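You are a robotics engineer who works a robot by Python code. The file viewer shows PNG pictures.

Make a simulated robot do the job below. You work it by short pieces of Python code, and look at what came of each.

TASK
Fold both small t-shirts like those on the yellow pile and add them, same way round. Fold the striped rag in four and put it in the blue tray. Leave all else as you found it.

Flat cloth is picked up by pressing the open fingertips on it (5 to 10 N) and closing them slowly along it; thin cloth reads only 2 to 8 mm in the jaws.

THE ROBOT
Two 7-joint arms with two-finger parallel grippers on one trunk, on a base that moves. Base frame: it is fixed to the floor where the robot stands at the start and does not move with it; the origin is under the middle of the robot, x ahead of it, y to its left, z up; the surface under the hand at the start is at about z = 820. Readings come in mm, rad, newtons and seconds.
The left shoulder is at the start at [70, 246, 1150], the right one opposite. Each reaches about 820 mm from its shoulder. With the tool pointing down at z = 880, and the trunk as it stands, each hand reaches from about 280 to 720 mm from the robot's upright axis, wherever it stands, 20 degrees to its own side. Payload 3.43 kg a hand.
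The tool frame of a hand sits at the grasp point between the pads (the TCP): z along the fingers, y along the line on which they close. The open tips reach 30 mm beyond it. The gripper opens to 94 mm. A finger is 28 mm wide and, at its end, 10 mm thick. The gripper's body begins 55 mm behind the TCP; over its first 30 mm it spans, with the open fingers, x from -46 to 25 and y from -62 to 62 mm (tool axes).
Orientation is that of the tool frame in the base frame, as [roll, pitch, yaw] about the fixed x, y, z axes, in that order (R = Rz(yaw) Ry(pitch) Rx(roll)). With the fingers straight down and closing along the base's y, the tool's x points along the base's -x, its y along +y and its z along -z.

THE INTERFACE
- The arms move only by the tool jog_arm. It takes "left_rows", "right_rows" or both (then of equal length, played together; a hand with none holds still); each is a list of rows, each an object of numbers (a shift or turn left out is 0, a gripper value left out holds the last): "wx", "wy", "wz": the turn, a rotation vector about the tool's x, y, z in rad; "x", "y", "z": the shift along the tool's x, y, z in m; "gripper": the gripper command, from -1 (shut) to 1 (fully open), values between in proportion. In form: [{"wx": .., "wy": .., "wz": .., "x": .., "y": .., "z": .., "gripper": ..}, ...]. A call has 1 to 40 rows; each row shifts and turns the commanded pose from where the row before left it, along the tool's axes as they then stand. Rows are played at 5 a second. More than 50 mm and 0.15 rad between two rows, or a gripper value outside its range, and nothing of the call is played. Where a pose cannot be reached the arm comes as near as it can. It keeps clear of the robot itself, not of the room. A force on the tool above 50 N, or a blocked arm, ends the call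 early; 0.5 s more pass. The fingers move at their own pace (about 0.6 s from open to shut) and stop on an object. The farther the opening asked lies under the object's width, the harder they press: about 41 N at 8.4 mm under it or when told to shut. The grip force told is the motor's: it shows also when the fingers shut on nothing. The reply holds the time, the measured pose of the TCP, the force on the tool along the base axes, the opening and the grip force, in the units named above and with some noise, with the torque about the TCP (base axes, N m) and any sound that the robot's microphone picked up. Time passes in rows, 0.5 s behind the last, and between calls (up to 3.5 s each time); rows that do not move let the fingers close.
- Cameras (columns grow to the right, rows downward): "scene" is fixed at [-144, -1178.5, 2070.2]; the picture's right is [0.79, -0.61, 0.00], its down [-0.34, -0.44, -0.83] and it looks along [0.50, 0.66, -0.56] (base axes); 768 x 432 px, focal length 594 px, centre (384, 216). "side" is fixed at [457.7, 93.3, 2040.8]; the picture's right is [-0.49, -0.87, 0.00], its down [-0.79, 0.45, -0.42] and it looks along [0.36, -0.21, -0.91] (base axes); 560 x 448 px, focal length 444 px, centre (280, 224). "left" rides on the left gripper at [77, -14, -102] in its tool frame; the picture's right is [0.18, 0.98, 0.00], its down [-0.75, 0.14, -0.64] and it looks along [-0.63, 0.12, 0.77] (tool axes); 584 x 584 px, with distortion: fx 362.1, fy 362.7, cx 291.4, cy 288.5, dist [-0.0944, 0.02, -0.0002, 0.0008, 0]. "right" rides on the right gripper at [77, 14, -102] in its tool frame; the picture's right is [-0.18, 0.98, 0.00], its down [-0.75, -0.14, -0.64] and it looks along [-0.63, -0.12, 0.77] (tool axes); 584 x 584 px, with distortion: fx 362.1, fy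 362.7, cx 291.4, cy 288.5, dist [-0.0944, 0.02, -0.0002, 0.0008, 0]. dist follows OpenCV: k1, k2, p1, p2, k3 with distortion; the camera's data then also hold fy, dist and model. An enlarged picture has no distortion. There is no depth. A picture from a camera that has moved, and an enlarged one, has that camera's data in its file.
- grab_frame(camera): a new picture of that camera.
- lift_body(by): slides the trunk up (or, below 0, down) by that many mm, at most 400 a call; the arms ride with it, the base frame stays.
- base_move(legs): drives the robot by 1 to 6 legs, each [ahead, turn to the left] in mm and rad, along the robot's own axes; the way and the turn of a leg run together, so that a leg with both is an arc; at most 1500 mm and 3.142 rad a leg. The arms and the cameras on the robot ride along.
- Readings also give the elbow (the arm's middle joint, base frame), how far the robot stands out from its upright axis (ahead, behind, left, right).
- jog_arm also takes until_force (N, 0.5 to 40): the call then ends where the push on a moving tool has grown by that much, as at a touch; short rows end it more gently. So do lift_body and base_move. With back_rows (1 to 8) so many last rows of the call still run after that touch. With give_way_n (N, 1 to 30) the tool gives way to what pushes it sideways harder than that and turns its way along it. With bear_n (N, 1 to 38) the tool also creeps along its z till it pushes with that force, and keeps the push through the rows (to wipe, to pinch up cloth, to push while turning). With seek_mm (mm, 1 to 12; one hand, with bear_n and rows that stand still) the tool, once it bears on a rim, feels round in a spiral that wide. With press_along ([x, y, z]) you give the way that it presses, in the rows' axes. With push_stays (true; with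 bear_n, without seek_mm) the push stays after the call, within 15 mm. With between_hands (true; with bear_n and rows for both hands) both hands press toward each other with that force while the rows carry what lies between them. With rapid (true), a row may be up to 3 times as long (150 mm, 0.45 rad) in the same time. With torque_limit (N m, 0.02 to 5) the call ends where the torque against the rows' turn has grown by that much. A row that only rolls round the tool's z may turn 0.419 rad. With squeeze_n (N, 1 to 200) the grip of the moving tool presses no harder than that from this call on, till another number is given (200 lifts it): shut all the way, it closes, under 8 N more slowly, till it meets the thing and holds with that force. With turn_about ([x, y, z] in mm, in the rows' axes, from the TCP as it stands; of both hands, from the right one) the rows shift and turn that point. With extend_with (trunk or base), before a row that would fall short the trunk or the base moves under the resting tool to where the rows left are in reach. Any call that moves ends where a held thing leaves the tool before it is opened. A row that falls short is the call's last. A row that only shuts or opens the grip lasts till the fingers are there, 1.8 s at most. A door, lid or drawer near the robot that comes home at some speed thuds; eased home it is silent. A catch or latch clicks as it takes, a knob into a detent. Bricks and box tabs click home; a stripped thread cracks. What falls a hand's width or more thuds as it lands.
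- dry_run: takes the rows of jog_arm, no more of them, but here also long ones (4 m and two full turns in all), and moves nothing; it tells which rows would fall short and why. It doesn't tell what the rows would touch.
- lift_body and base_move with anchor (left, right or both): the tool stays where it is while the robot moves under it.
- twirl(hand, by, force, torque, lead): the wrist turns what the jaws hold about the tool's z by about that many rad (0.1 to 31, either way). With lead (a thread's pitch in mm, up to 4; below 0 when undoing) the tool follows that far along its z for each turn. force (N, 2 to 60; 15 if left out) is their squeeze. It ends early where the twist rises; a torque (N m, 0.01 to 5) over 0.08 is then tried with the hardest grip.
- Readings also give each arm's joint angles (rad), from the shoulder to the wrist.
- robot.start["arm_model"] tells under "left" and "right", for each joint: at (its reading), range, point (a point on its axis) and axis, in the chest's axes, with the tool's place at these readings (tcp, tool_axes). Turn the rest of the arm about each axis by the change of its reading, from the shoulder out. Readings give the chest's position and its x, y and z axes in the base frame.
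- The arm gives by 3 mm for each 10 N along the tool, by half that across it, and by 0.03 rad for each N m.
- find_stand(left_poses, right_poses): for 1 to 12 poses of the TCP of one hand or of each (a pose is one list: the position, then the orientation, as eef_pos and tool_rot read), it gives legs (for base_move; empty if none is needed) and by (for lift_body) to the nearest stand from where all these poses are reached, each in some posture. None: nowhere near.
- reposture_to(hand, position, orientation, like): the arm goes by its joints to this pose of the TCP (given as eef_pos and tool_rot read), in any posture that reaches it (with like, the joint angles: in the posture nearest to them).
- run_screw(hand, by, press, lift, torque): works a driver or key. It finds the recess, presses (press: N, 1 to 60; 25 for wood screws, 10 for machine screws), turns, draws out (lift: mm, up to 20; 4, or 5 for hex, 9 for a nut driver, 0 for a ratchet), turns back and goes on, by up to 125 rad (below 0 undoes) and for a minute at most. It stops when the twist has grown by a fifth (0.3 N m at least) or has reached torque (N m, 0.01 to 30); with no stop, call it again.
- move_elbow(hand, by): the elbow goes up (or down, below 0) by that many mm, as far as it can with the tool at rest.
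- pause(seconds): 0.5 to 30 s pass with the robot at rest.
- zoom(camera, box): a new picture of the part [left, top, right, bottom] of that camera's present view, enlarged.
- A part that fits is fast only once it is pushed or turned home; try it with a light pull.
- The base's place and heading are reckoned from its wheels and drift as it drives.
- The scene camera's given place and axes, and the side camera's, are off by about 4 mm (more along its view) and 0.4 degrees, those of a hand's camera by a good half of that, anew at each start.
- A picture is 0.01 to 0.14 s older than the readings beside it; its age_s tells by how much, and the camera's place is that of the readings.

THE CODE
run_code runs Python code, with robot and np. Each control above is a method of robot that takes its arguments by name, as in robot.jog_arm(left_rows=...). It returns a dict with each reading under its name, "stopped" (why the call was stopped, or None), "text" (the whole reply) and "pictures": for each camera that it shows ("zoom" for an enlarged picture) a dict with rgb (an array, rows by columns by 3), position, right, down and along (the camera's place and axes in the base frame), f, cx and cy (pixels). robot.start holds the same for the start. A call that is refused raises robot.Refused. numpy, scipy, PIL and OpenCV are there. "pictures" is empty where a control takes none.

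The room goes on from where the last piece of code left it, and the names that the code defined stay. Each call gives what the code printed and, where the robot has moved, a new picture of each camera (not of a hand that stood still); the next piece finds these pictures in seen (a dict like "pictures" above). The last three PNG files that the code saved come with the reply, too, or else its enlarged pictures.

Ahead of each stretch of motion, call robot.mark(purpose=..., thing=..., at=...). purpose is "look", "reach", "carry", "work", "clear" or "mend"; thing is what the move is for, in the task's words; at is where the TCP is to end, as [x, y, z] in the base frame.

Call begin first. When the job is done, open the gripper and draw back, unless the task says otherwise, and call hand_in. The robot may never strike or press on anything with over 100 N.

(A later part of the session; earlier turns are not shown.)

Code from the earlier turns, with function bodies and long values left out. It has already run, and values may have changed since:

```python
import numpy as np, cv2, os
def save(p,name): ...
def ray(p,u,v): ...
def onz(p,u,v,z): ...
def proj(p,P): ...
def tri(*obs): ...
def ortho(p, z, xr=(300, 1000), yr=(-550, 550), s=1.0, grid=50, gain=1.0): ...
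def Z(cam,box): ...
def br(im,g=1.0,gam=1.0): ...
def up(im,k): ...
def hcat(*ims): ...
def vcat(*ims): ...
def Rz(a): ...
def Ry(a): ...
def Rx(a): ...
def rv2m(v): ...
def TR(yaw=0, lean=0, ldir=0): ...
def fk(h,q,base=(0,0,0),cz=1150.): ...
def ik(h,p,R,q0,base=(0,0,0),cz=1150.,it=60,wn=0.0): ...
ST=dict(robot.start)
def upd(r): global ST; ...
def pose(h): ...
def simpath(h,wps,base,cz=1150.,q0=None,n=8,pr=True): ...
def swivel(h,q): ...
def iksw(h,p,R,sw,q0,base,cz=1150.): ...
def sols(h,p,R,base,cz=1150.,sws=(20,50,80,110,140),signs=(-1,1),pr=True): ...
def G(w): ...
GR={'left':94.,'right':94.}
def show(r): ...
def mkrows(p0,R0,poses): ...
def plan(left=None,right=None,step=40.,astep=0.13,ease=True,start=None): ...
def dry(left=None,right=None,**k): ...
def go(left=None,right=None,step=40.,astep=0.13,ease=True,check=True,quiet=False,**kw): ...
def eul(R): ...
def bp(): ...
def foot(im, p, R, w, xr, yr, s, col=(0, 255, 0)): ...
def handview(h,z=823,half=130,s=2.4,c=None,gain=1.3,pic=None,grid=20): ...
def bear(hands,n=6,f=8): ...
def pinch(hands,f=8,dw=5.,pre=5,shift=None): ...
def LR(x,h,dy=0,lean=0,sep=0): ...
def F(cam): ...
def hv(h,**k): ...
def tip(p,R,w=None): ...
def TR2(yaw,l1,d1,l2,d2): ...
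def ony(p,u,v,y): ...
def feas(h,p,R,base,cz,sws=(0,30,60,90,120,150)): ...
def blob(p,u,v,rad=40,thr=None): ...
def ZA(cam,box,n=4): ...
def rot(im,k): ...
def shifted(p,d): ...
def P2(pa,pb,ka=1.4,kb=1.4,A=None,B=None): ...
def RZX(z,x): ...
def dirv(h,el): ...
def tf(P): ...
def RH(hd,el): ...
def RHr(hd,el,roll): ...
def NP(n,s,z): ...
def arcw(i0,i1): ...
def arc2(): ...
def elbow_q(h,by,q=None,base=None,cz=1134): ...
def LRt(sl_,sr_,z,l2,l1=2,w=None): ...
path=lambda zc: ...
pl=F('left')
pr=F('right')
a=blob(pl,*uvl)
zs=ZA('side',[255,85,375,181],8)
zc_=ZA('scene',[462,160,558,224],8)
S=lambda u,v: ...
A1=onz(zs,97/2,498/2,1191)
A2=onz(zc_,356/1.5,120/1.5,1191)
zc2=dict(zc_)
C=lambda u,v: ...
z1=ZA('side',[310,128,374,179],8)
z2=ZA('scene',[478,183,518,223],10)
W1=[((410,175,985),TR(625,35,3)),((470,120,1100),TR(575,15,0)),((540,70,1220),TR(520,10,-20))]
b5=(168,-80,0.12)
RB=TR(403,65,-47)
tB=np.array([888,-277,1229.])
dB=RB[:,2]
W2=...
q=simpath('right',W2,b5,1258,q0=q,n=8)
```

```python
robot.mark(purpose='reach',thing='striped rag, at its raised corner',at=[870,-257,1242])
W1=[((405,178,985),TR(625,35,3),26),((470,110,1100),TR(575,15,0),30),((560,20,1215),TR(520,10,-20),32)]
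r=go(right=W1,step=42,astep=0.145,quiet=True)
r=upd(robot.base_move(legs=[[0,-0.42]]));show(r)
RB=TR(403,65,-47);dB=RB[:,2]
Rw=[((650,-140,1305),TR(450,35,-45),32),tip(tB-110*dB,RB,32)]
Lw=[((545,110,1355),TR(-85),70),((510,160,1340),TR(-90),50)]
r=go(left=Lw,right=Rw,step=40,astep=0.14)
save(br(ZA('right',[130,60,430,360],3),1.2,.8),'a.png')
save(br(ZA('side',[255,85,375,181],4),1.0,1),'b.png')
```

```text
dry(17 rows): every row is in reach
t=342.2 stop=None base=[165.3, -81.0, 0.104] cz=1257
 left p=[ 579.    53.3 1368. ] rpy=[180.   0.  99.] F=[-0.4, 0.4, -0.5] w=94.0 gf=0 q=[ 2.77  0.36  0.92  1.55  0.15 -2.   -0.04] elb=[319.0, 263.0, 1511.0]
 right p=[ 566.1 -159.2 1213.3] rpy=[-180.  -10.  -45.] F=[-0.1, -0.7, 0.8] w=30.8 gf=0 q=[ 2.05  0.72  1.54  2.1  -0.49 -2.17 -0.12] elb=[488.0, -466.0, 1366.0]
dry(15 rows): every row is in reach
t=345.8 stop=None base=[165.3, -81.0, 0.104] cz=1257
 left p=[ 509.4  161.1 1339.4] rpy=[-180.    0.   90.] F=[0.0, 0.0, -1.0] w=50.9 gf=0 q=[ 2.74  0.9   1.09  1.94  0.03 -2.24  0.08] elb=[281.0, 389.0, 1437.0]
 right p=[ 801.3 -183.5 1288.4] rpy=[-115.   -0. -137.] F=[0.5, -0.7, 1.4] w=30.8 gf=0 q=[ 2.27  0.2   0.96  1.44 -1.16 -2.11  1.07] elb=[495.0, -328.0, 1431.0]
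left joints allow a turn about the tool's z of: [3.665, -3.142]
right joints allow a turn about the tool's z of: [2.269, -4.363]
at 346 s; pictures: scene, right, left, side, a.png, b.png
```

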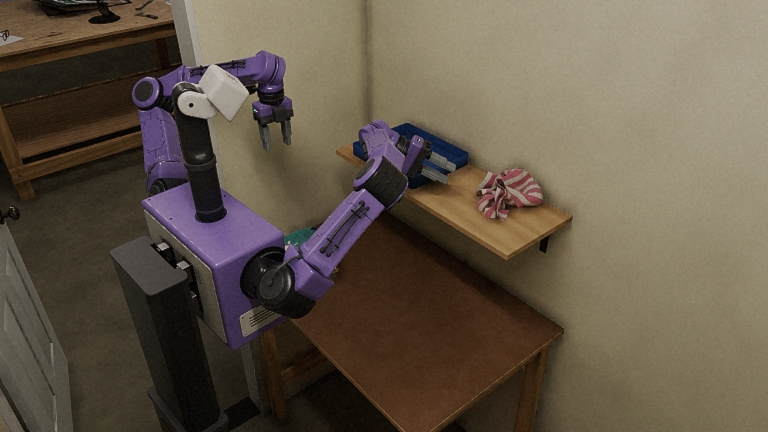

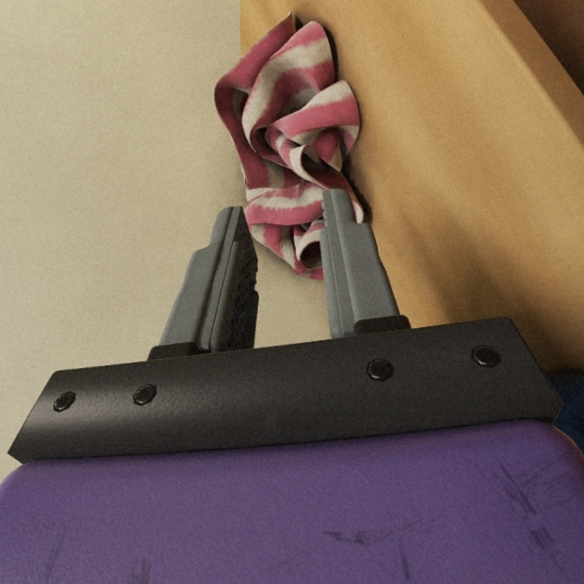

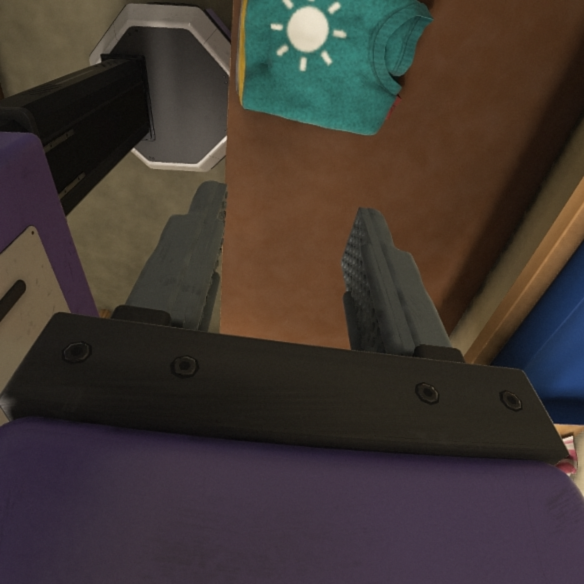

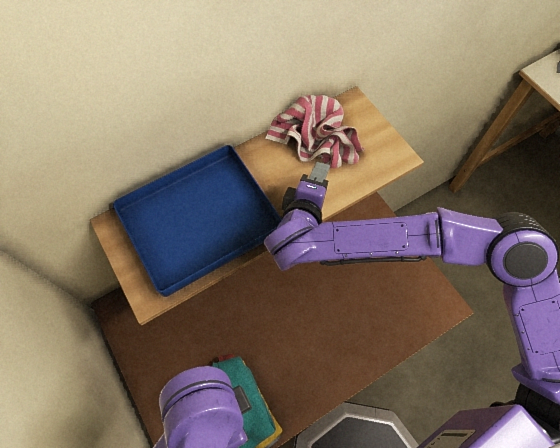

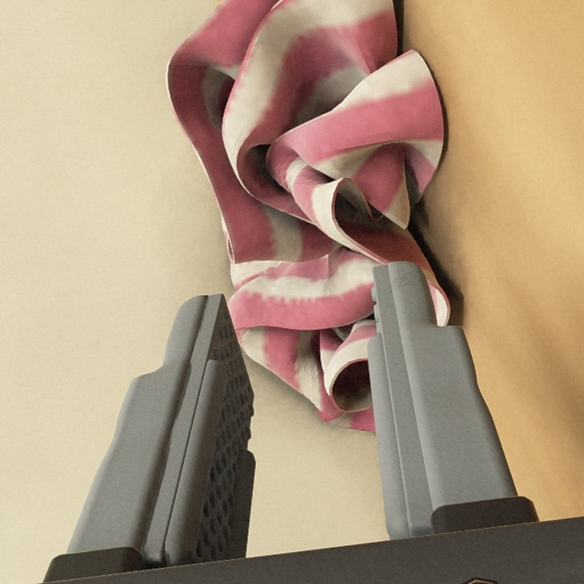

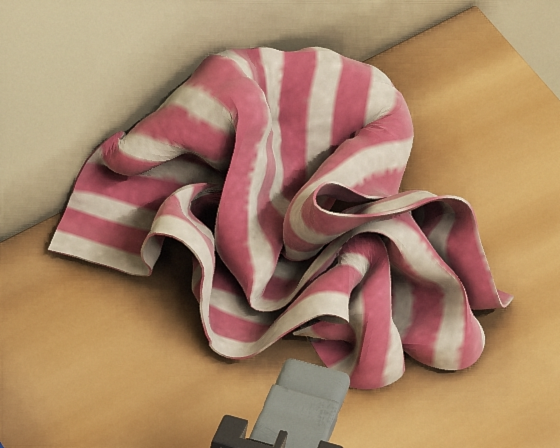

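```python
zr=ZA('right',[265,115,375,225],5);save(br(up(zr['rgb'],1.6),1.15,.8),'a.png')
z1=ZA('side',[310,128,374,179],6);save(np.clip(up(z1['rgb'],1.8)*1.15,0,255).astype(np.uint8),'b.png')
```

```text
at 346 s; pictures: a.png, b.png
```

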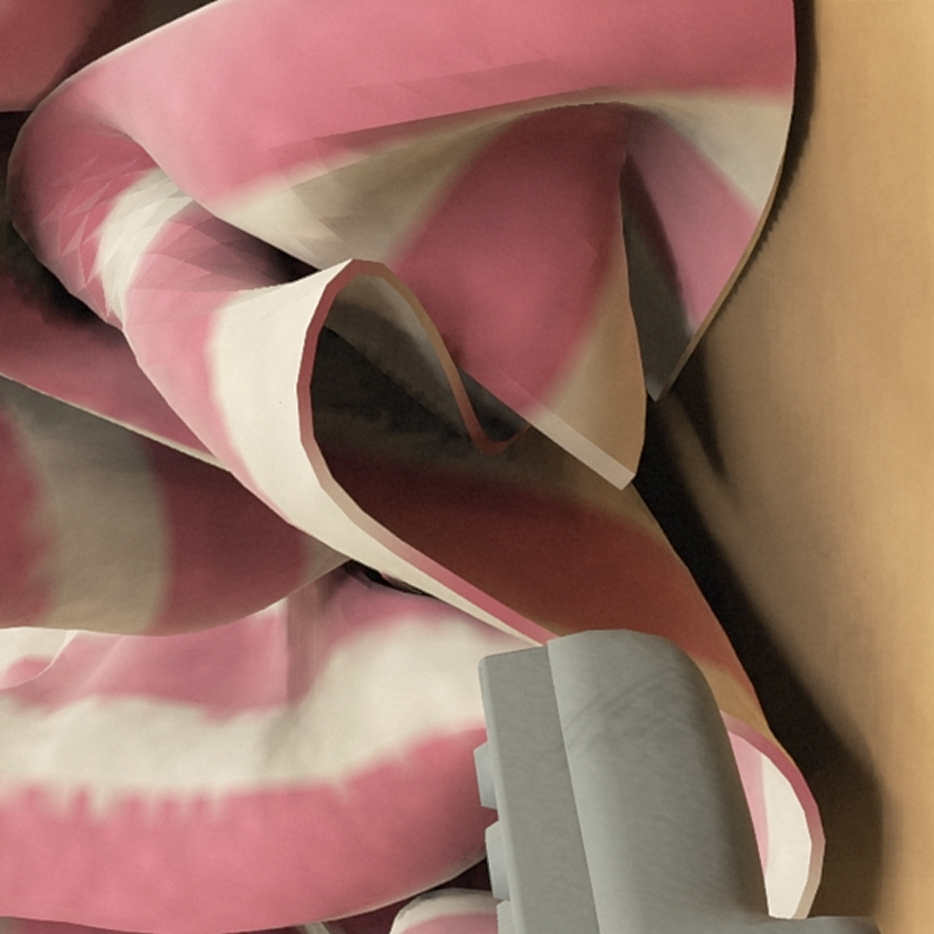

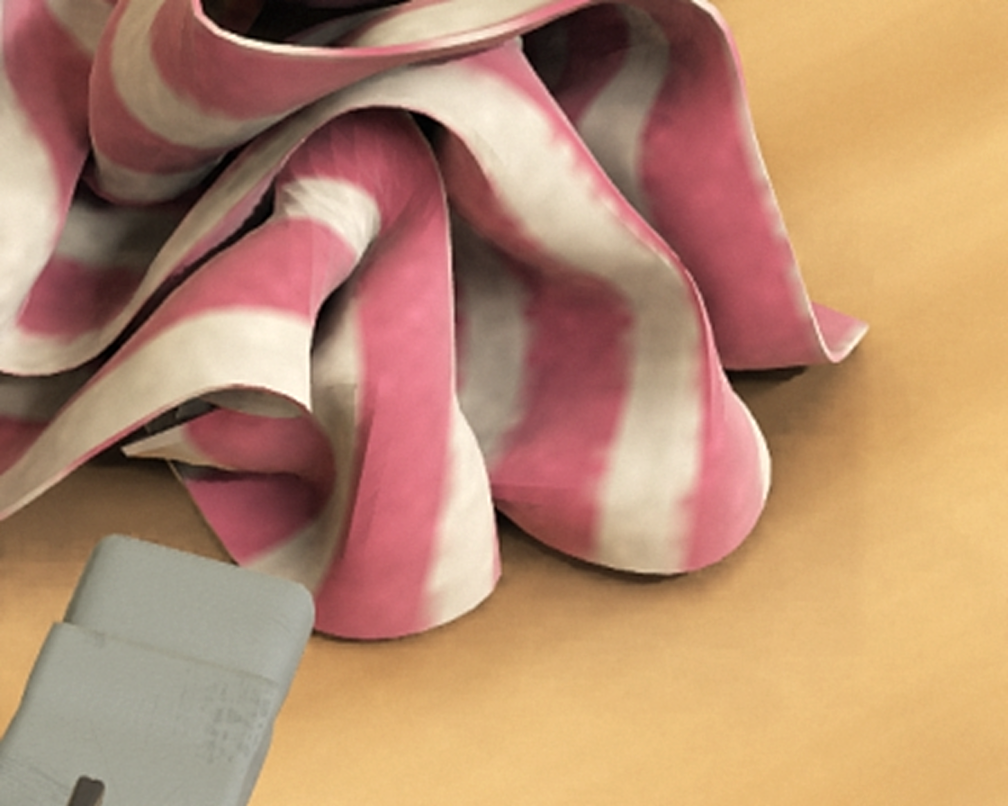

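```python
Rr=lambda u,v:(zr,u/1.6,v/1.6);S1=lambda u,v:(z1,u/1.8,v/1.8)
pts={}
for nm,a_1,b_1 in [('apex',(355,262),(310,410)),('wall top',(305,420),(230,387)),('wall2',(370,525),(140,420)),('wall3',(550,640),(20,500)),('B',(487,447),(205,402)),('lobe tip',(625,488),(122,452)),('lobe w/p',(532,418),(185,425)),('stripe1',(220,312),(310,322)),('white2',(190,200),(370,215)),('lobe2',(655,400),(168,460))]:
    p,res=tri(Rr(*a_1),S1(*b_1));pts[nm]=p
    print(nm,p,res,'tool',(RB.T@(p-tB)).round(1))
pt,Rt=pose('right')
print('fingertip in side:',proj(z1,np.array([pt+Rt@np.array([x,-20,30.]) for x in(-14,14)]))*1.8)
```

```text
apex [ 875.2 -267.5 1225. ] [0.4, 0.4] tool [  2.9  10.2 -12.6]
wall top [ 879.7 -257.9 1232.4] [0.8, 0.8] tool [ -7.    5.3 -19.2]
wall2 [ 882.1 -247.2 1230.2] [2.7, 2.7] tool [-16.    9.8 -23.9]
wall3 [ 884.8 -232.5 1219.5] [4.8, 4.8] tool [-28.   23.3 -27.4]
B [ 888.3 -257.6 1216.2] [2.1, 2.1] tool [-13.4  17.6  -7.3]
lobe tip [ 892.7 -250.  1204.5] [0.1, 0.1] tool [-21.9  29.2  -4.6]
lobe w/p [ 888.8 -257.  1211. ] [0.4, 0.4] tool [-14.2  22.2  -5.1]
stripe1 [ 883.1 -271.5 1233.3] [0.4, 0.4] tool [-0.2 -0.7 -8.5]
white2 [ 899.  -291.2 1224.6] [1.5, 1.5] tool [ 1.6 -3.6 18.1]
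lobe2 [ 891.1 -256.3 1199.4] [0.9, 0.9] tool [-16.4  32.3   0.7]
fingertip in side: [[ 74.7 557.9]
 [291.1 615.3]]
at 346 s; pictures: none, as the robot has not moved
```

```python
Rw=[tip(tB+RB@np.array([-9,6.5,-50]),RB,26),tip(tB+RB@np.array([-9,6.5,0]),RB,26)]
r=go(right=Rw,step=[30,12])
zr=ZA('right',[220,130,360,270],5);save(br(up(zr['rgb'],1.4),1.3,.8),'a.png')
z1=ZA('side',[310,128,374,179],4);save(np.clip(up(z1['rgb'],1.4)*1.15,0,255).astype(np.uint8),'b.png')
```

```text
dry(8 rows): every row is in reach
t=347.8 stop=None base=[165.3, -81.0, 0.104] cz=1258
 left p=[ 509.7  161.1 1339.5] rpy=[-180.    0.   90.] F=[-0.6, 0.1, 0.1] w=50.9 gf=0 q=[ 2.73  0.9   1.09  1.94  0.02 -2.24  0.08] elb=[281.0, 389.0, 1437.0]
 right p=[ 874.3 -248.9 1235.1] rpy=[-115.   -0. -137.] F=[0.5, -0.6, 1.4] w=25.6 gf=0 q=[ 2.1   0.29  0.91  1.29 -1.45 -1.87  0.87] elb=[521.0, -351.0, 1386.0]
right joints allow a turn about the tool's z of: [2.094, -3.84]
at 348 s; pictures: scene, right, side, a.png, b.png
```

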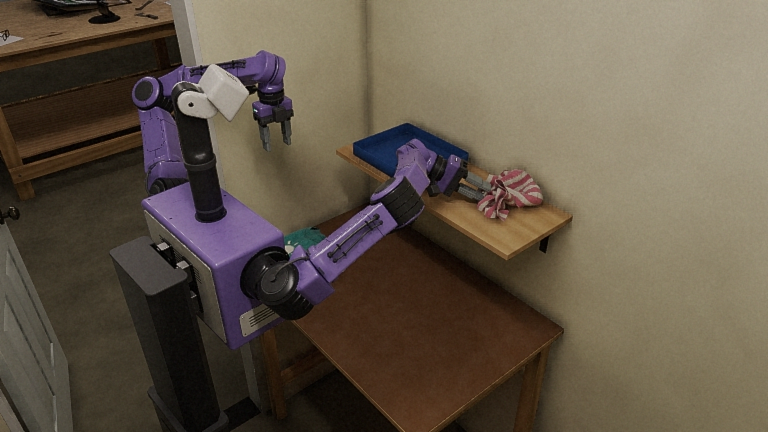

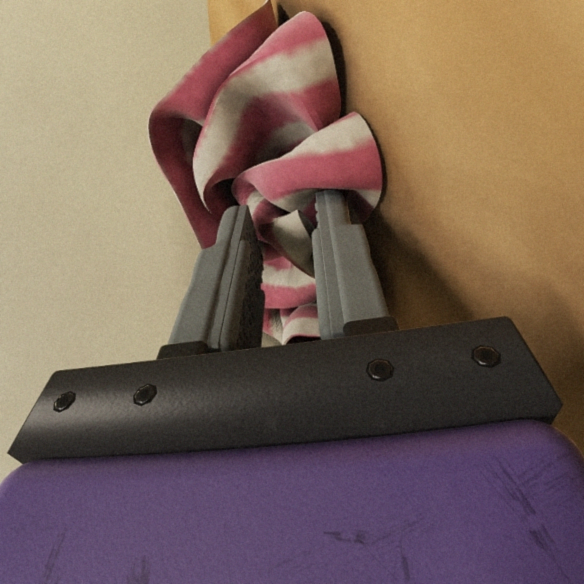

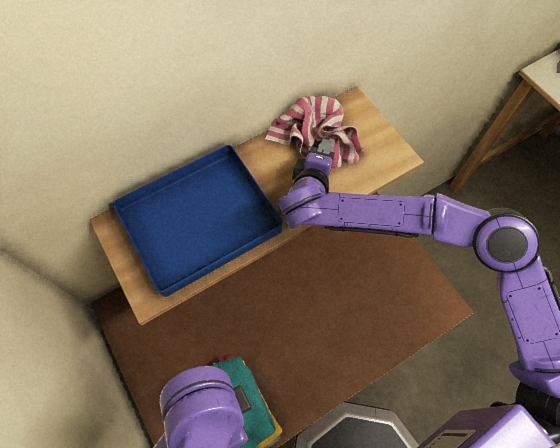

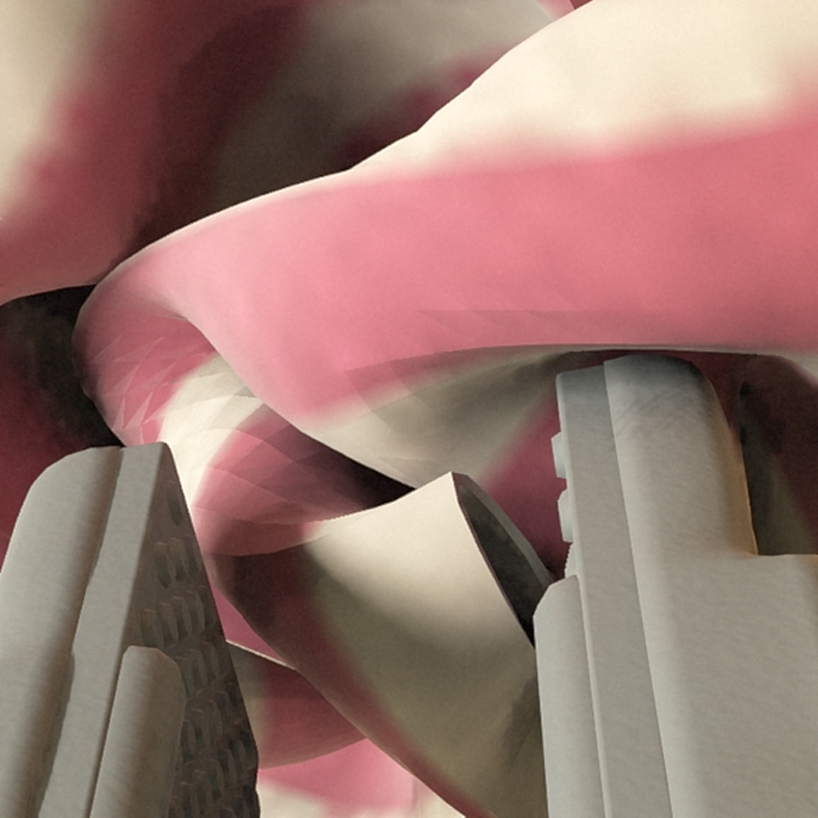

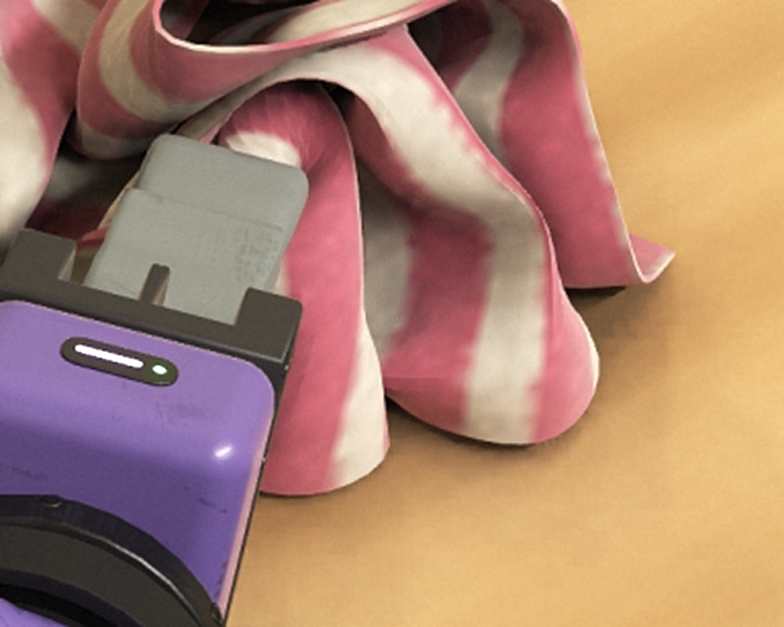

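```python
r=upd(robot.jog_arm(right_rows=[{'gripper':G(12)},{'gripper':-1},{'z':0.0}]));GR['right']=0.;show(r)
robot.mark(purpose='carry',thing='striped rag, off the shelf to hang open over the table',at=[590,-240,1410])
Rw=[tip((868,-252,1262),TR(404,60,-45),0),tip((825,-248,1335),TR(410,45,-35),0)]
r=go(right=Rw,step=20,astep=0.1)
zr=ZA('right',[120,40,460,330],3);save(br(zr,1.3,.8),'a.png')
z1=ZA('scene',[440,130,560,230],4);save(br(z1,1.4,.9),'b.png')
```

```text
t=348.9 stop=None base=[165.3, -81.0, 0.104] cz=1258
 left p=[ 509.7  161.1 1339.4] rpy=[-180.    0.   90.] F=[-0.7, 0.2, -0.2] w=50.9 gf=0 q=[ 2.73  0.9   1.09  1.94  0.02 -2.24  0.08] elb=[281.0, 389.0, 1437.0]
 right p=[ 874.7 -248.7 1235.7] rpy=[-115.   -0. -137.] F=[0.7, -0.2, 1.4] w=2.1 gf=41 q=[ 2.1   0.28  0.91  1.28 -1.45 -1.87  0.87] elb=[521.0, -351.0, 1386.0]
right joints allow a turn about the tool's z of: [2.094, -3.84]
dry(9 rows): every row is in reach
t=351.4 stop=None base=[165.3, -81.0, 0.104] cz=1257
 left p=[ 509.8  161.4 1339.4] rpy=[-180.    0.   90.] F=[0.0, 0.1, -0.3] w=50.9 gf=0 q=[ 2.74  0.9   1.09  1.94  0.03 -2.24  0.08] elb=[281.0, 389.0, 1437.0]
 right p=[ 807.  -235.2 1356. ] rpy=[-135.    3. -129.] F=[0.3, -0.5, 0.8] w=2.1 gf=41 q=[ 2.34  0.47  1.15  1.39 -1.05 -1.97  0.62] elb=[475.0, -404.0, 1436.1]
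right joints allow a turn about the tool's z of: [3.142, -4.014]
at 352 s; pictures: scene, right, side, a.png, b.png
```

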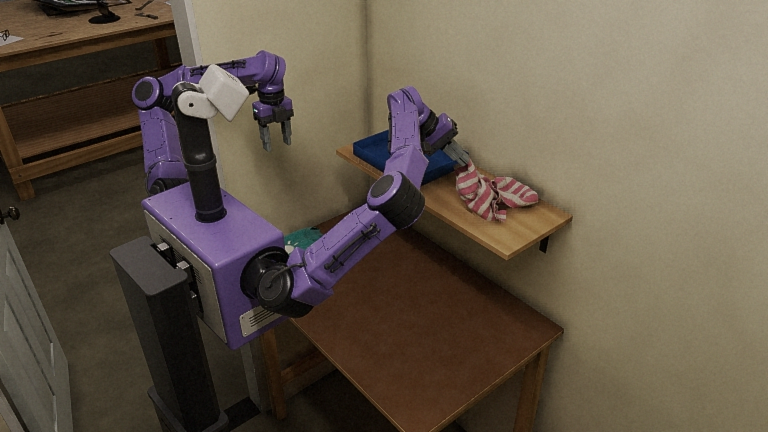

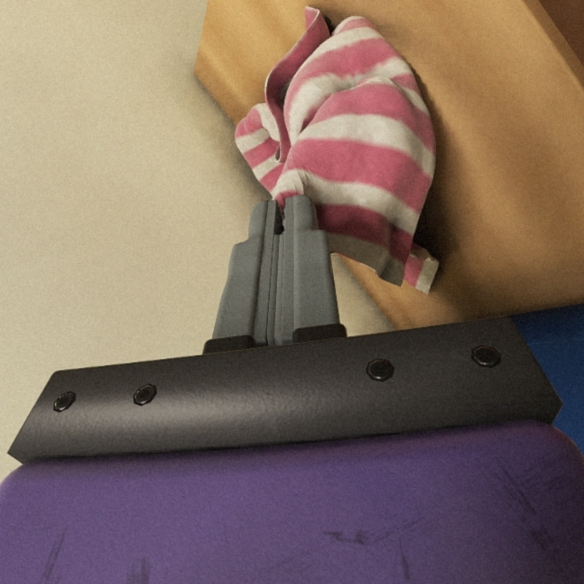

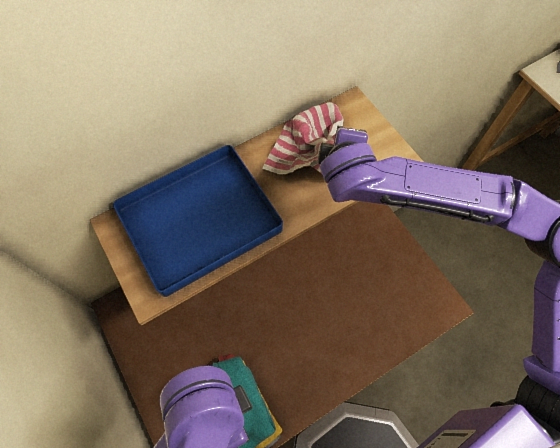

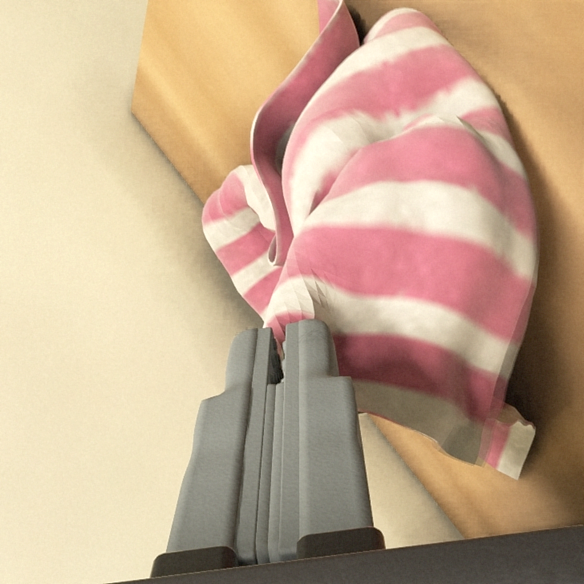

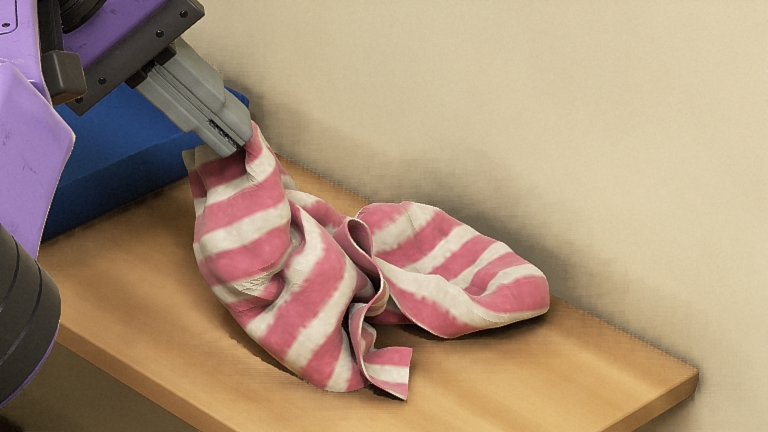

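```python
Rw=[tip((760,-245,1400),TR(422,28,-25),0),tip((670,-240,1420),TR(438,12,-10),0),tip((590,-235,1400),TR(450,0,0),0)]
r=go(right=Rw,step=22,astep=0.1)
r=upd(robot.pause(seconds=0.5))
z1=ZA('scene',[320,110,480,340],4);save(br(z1,1.5,.9),'b.png')
zl=F('left');zr=F('right');save(hcat(br(zl,1.3,.9),br(zr,1.3,.9)),'a.png')
```

```text
dry(13 rows): every row is in reach
t=355.0 stop=None base=[165.3, -81.0, 0.104] cz=1257
 left p=[ 509.7  160.8 1339.7] rpy=[-180.    0.   90.] F=[-0.2, -0.4, -0.3] w=50.9 gf=0 q=[ 2.74  0.89  1.09  1.93  0.03 -2.24  0.08] elb=[281.0, 389.0, 1437.0]
 right p=[ 589.2 -236.8 1429.1] rpy=[-180.    0.  -90.] F=[-0.2, -0.3, 0.6] w=2.1 gf=41 q=[ 2.7   0.68  1.16  1.52  0.3  -2.56  0.39] elb=[393.0, -466.0, 1471.0]
right joints allow a turn about the tool's z of: [2.967, -3.665]
at 356 s; pictures: scene, right, side, b.png, a.png
```

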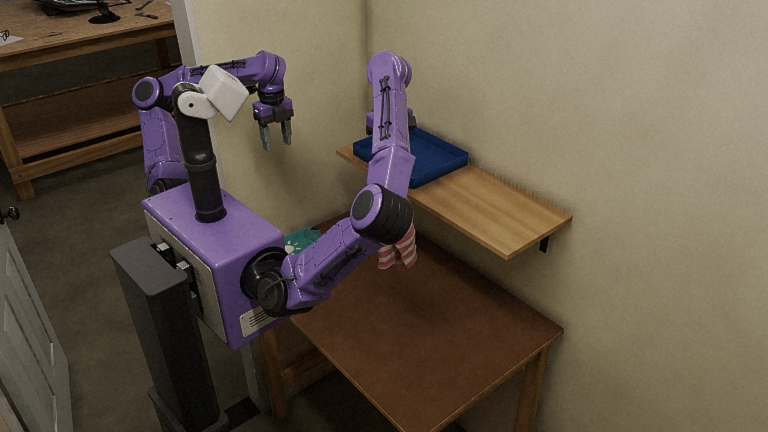

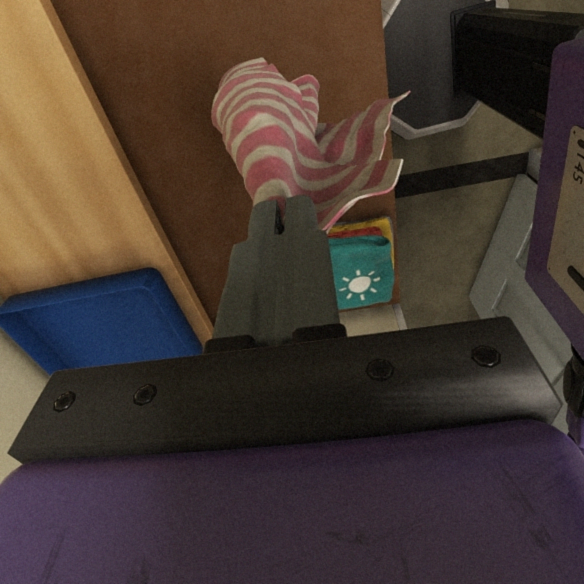

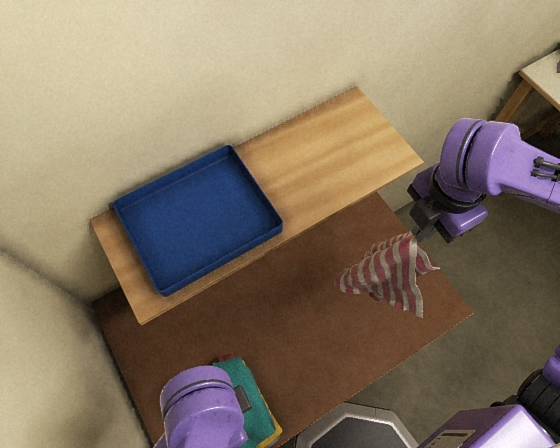

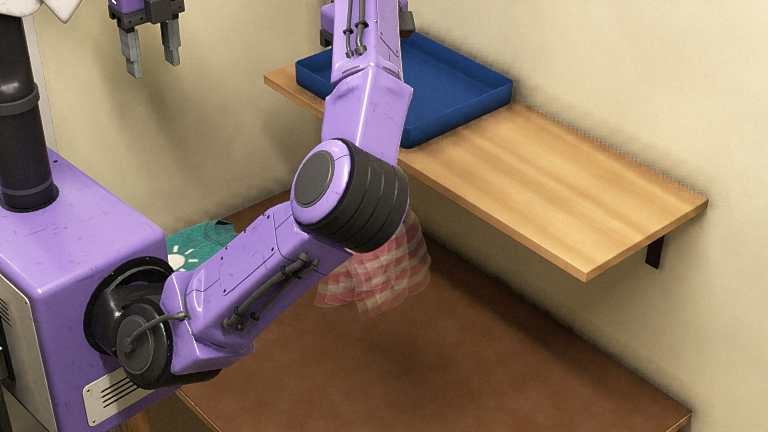

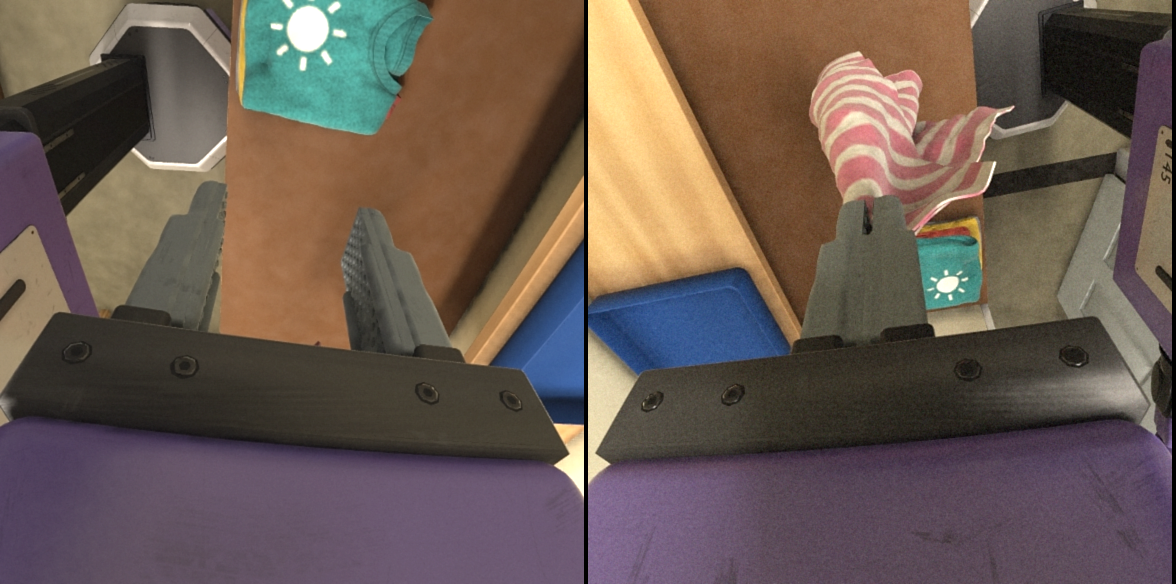

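```python
zs=Z('side',[325,220,455,324]);zr=Z('right',[195,40,425,270])
save(hcat(br(up(zs['rgb'],1.6),1.4,.8),br(up(zr['rgb'],1.2),1.3,.8)),'a.png')
zs2=Z('side',[325,220,455,324]);zr2=Z('right',[195,40,425,270])
save(hcat(br(up(zs2['rgb'],1.6),1.4,.8),br(up(zr2['rgb'],1.2),1.3,.8)),'b.png')
c=Z('scene',[350,215,450,285]);save(br(c,1.6,.8),'c.png')
```

```text
at 362 s; pictures: a.png, b.png, c.png
```

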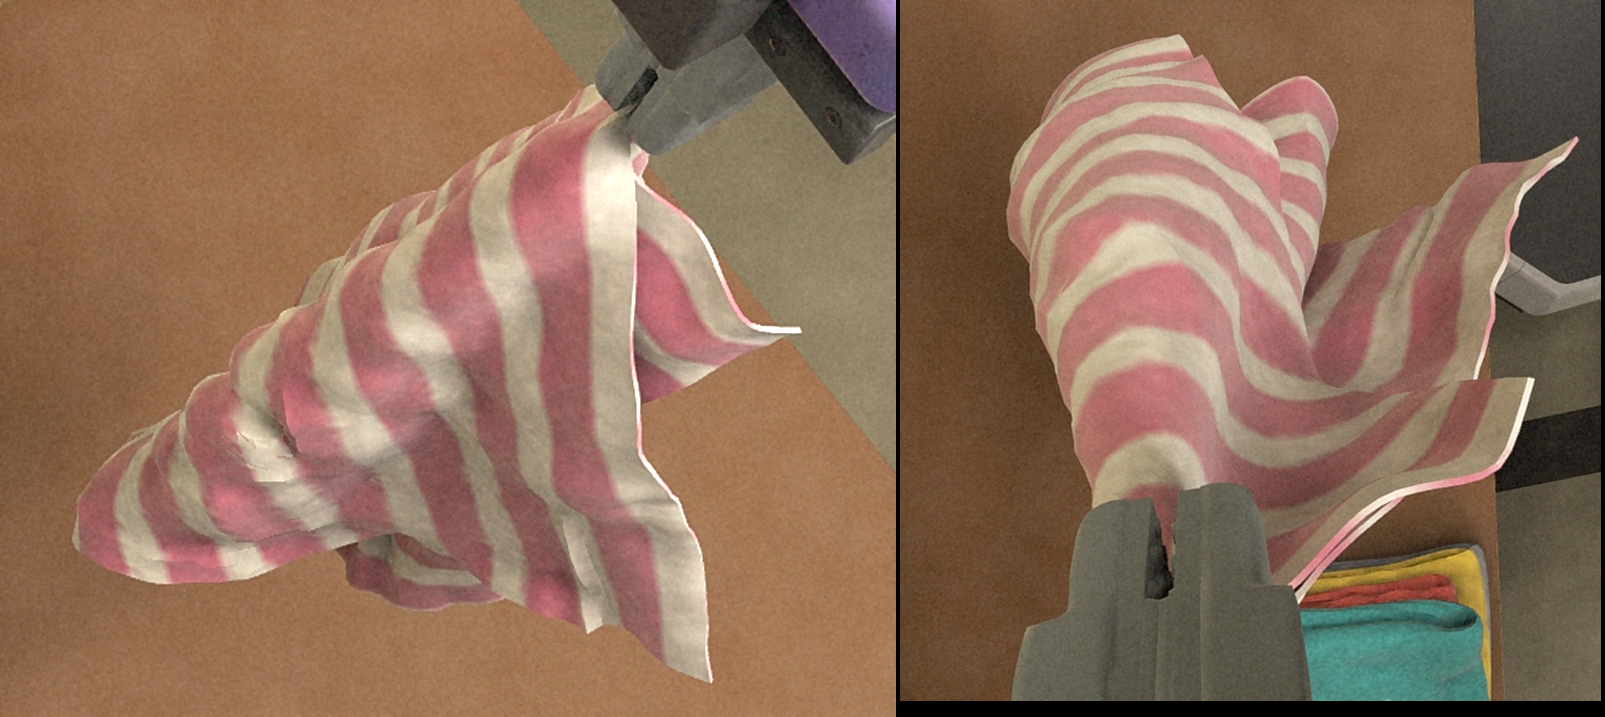

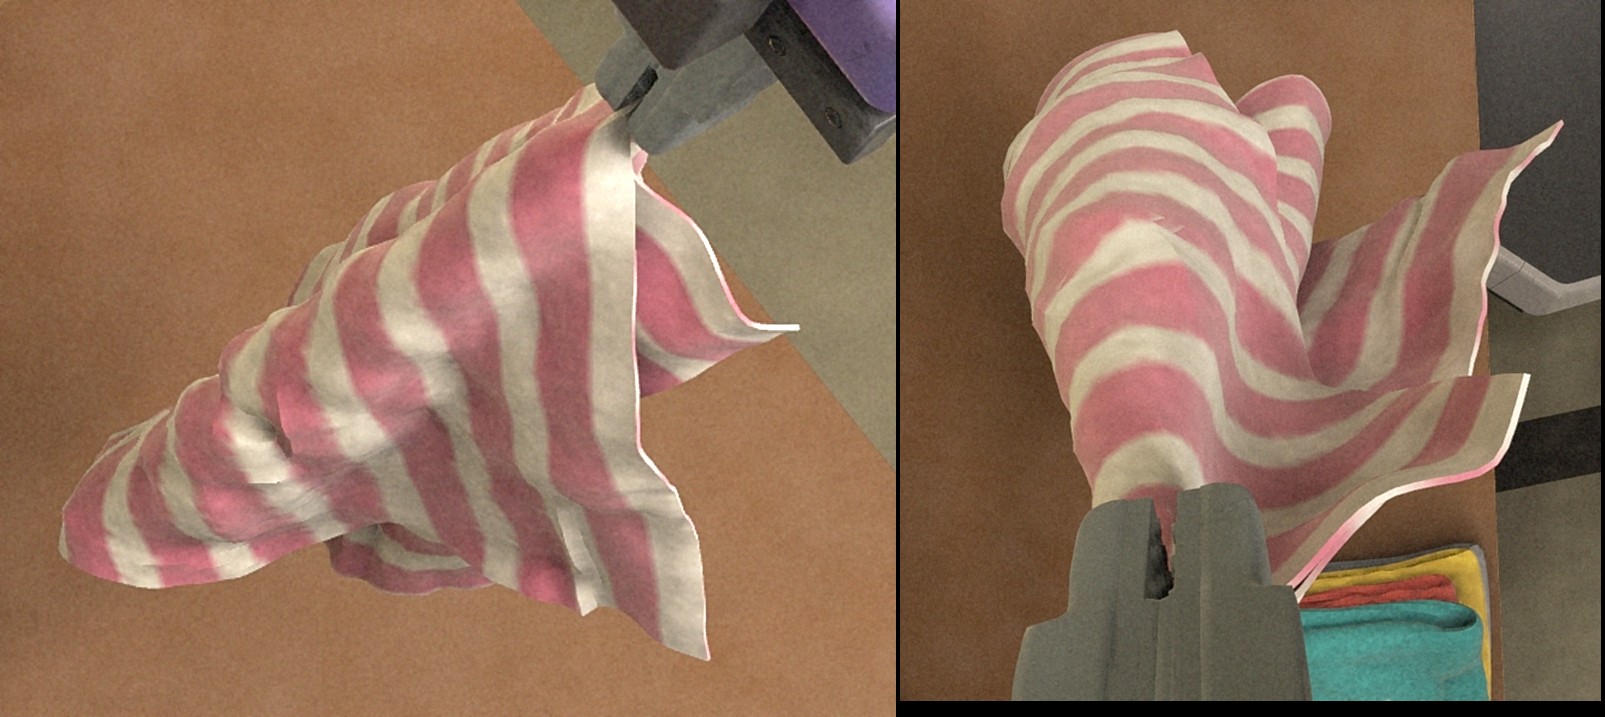

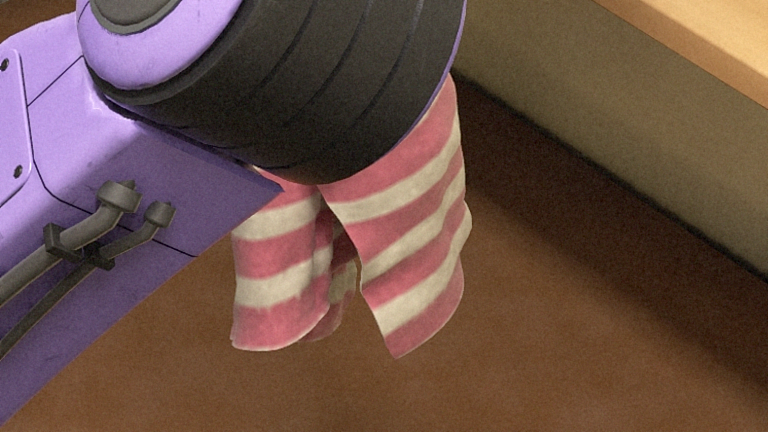

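```python
for nm,s_,r_ in [('A',(709,660),(1563,122)),('A+',(660,640),(1515,146)),('A mid',(695,530),(1500,215)),('A knee',(640,455),(1483,290)),('B',(799,327),(1529,375)),('B knee',(750,325),(1497,465)),('B2',(710,245),(1385,497))]:
    print(nm,tri((zs2,s_[0]/1.6,s_[1]/1.6),(zr2,(r_[0]-900)/1.2,r_[1]/1.2)))
print([ony(c,395,358,y).round() for y in(-300,-270,-240,-210)])
r=upd(robot.pause(seconds=2))
zs=Z('side',[325,220,455,324]);zr=Z('right',[195,40,425,270])
save(hcat(br(up(zs['rgb'],1.6),1.4,.8),br(up(zr['rgb'],1.2),1.3,.8)),'a.png')
zs2=Z('side',[325,220,455,324]);zr2=Z('right',[195,40,425,270])
save(hcat(br(up(zs2['rgb'],1.6),1.4,.8),br(up(zr2['rgb'],1.2),1.3,.8)),'b.png')
```

```text
A (array([ 486.3, -245.9, 1202.3]), [0.7, 0.7])
A+ (array([ 497.5, -240.7, 1194.6]), [0.9, 0.9])
A mid (array([ 514.3, -240.9, 1257.7]), [0.2, 0.2])
A knee (array([ 529.5, -231.4, 1285. ]), [5.7, 5.7])
B (array([ 533.2, -245.6, 1365.1]), [0.1, 0.1])
B knee (array([ 539. , -233.6, 1369.9]), [0.4, 0.4])
B2 (array([ 558.1, -234.6, 1376.3]), [0.2, 0.2])
[array([ 588., -300., 1124.]), array([ 613., -270., 1091.]), array([ 638., -240., 1059.]), array([ 663., -210., 1027.])]
at 367 s; pictures: scene, side, a.png, b.png
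```

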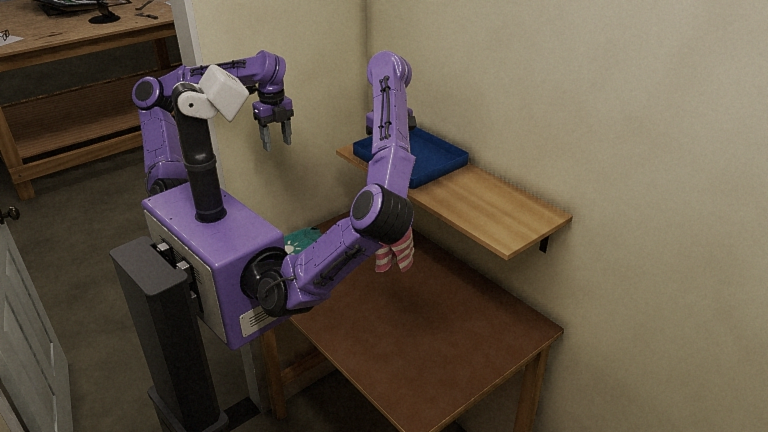

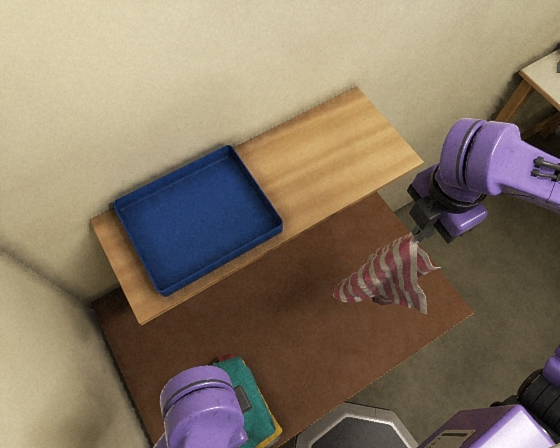

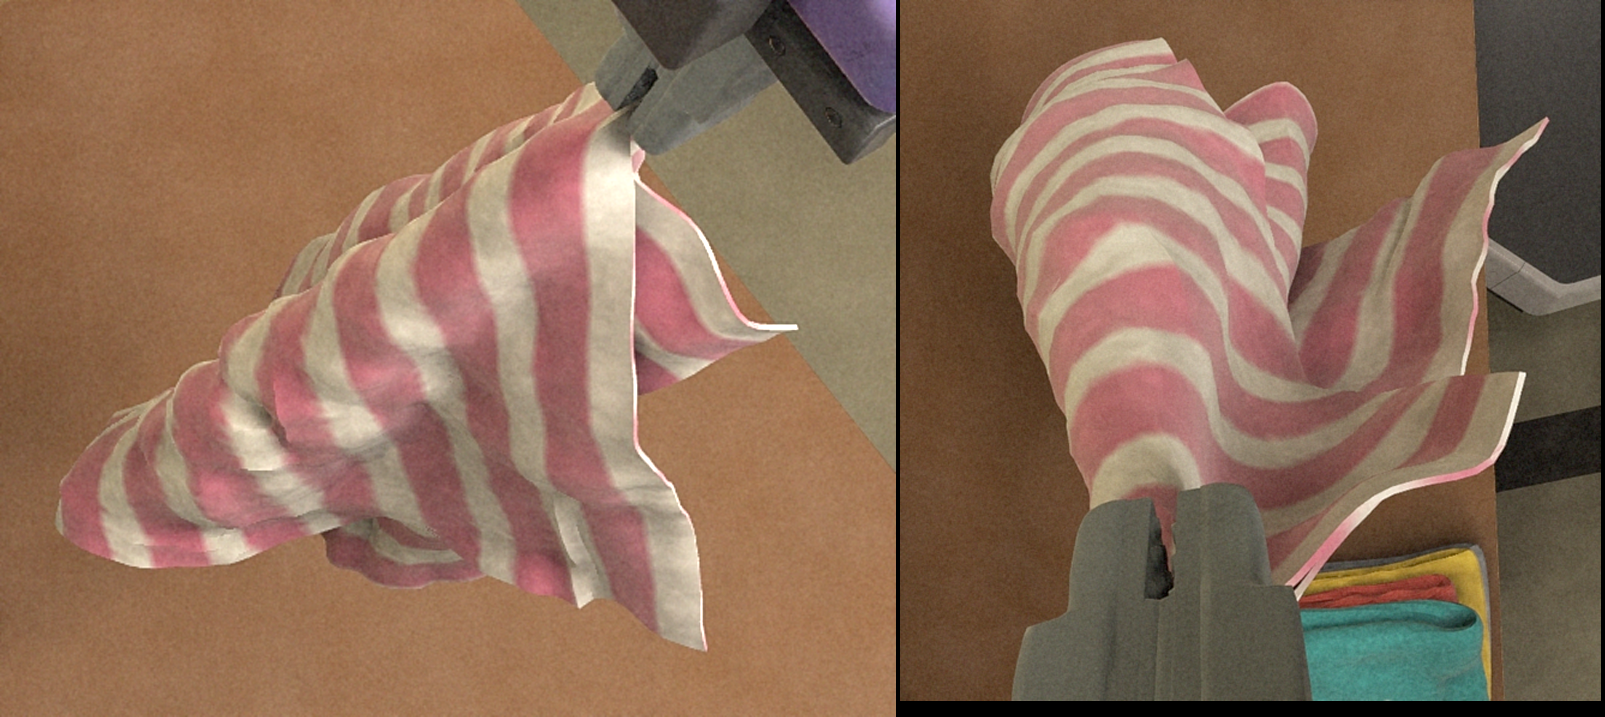

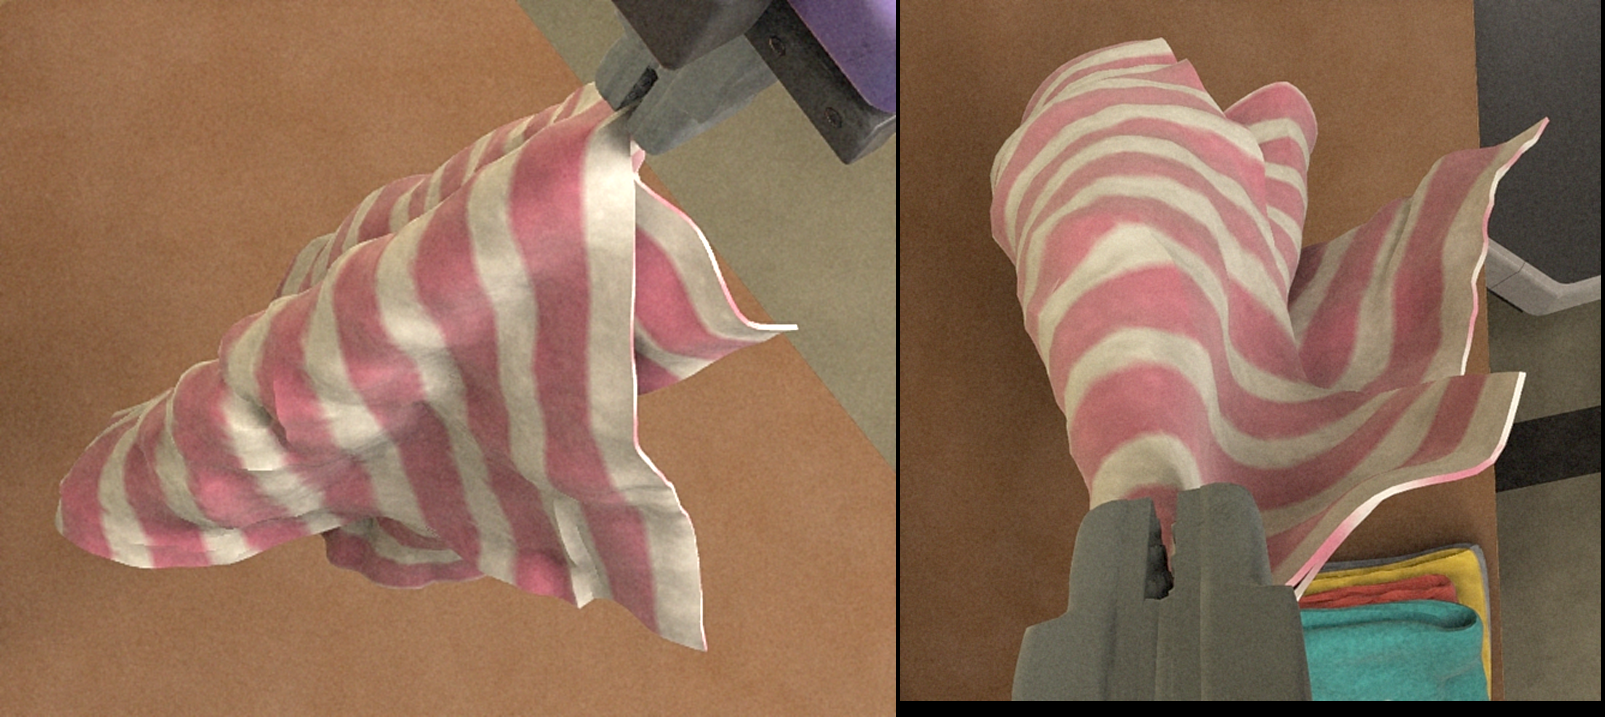

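```python
PA={}
for nm,s_,r_ in [('A',(706,650),(1549,118)),('A+',(658,630),(1503,143)),('A mid',(692,525),(1488,208)),('cut2',(582,607),(1440,160))]:
    PA[nm],res=tri((zs2,s_[0]/1.6,s_[1]/1.6),(zr2,(r_[0]-900)/1.2,r_[1]/1.2));print(nm,PA[nm],res)
pr,Rr0=pose('right');pn=np.array([640,-300,1430.]);Rn=TR(360)
T=lambda p:pn+Rn@Rr0.T@(p-pr)
A=T(PA['A']);u=T(PA['A mid'])-A;u/=np.linalg.norm(u);v=T(PA['cut2'])-A;v-=u*(u@v);v/=np.linalg.norm(v)
print(A,u.round(2),v.round(2))
RA=RZX(v,-u);print(RA)
tA=A+12*u+22*v
Lw=[((540,70,1335),TR(-85,12,-70),40),((565,-40,1290),TR(-78,35,-70),36),tip(tA-90*v,RA,32)]
q=simpath('left',[w[:2] for w in Lw]+[tip(tA,RA)[:2]],bp(),1258,n=6)
for f in (0.25,0.5,0.75):
    p0=pose('left')[0];simpath('left',[(p0+(np.array(Lw[0][0])-p0)*f,TR(-89,12*f,-70))],bp(),1258,n=4)
simpath('right',[(pn,Rn)],bp(),1258)
```

```text
A [ 489.3 -247.4 1200.7] [0.3, 0.3]
A+ [ 500.4 -242.  1193.9] [0.6, 0.6]
A mid [ 516.2 -242.3 1254.6] [0.5, 0.5]
cut2 [ 516.1 -235.9 1173.2] [2.2, 2.2]
[ 628.3 -198.2 1202.3] [ 0.1 -0.5  0.9] [ 0.3 -0.8 -0.5]
[[-0.1  0.9  0.3]
 [ 0.5  0.3 -0.8]
 [-0.9  0.1 -0.5]]
left [ 540.   70. 1335.] q [ 2.59  0.75  1.22  1.88 -0.14 -1.85  0.06] err 0/0.00 worst 0 elbow [ 320.  362. 1448.] wrist [ 527.  107. 1521.]
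left [ 565.  -40. 1290.] q [ 2.39  0.7   1.29  2.01 -0.53 -1.13  0.04] err 0/0.00 worst 0 elbow [ 361.  353. 1427.] wrist [ 528.   62. 1446.]
left [ 597.6 -122.3 1257.4] q [ 2.24  0.61  1.18  2.1  -1.09 -0.28  0.07] err 0/0.00 worst 0 elbow [ 398.  335. 1407.] wrist [ 536.   35. 1343.]
left [ 626.8 -197.  1216.6] q [ 2.27  0.25  1.04  1.89 -1.2  -0.03  0.18] err 0/0.00 worst 0 elbow [ 432.  241. 1432.] wrist [ 565.  -39. 1303.]
left [ 517.4  138.1 1338.4] q [ 2.69  0.86  1.13  1.92 -0.02 -2.14  0.06] err 0/0.00 worst 0 elbow [ 291.  383. 1441.] wrist [ 514.  147. 1528.]
left [ 525.   115.4 1337.3] q [ 2.64  0.83  1.17  1.91 -0.06 -2.04  0.04] err 0/0.00 worst 0 elbow [ 302.  377. 1442.] wrist [ 518.  134. 1526.]
left [ 532.5   92.7 1336.2] q [ 2.6   0.79  1.21  1.9  -0.11 -1.95  0.02] err 0/0.00 worst 0 elbow [ 312.  370. 1444.] wrist [ 522.  121. 1524.]
right [ 640. -300. 1430.] q [ 2.92  0.51  0.59  1.35  0.29 -2.33  1.35] err 0/0.00 worst 0 elbow [ 355. -436. 1507.] wrist [ 640. -300. 1620.]
at 367 s; pictures: none, as the robot has not moved
```

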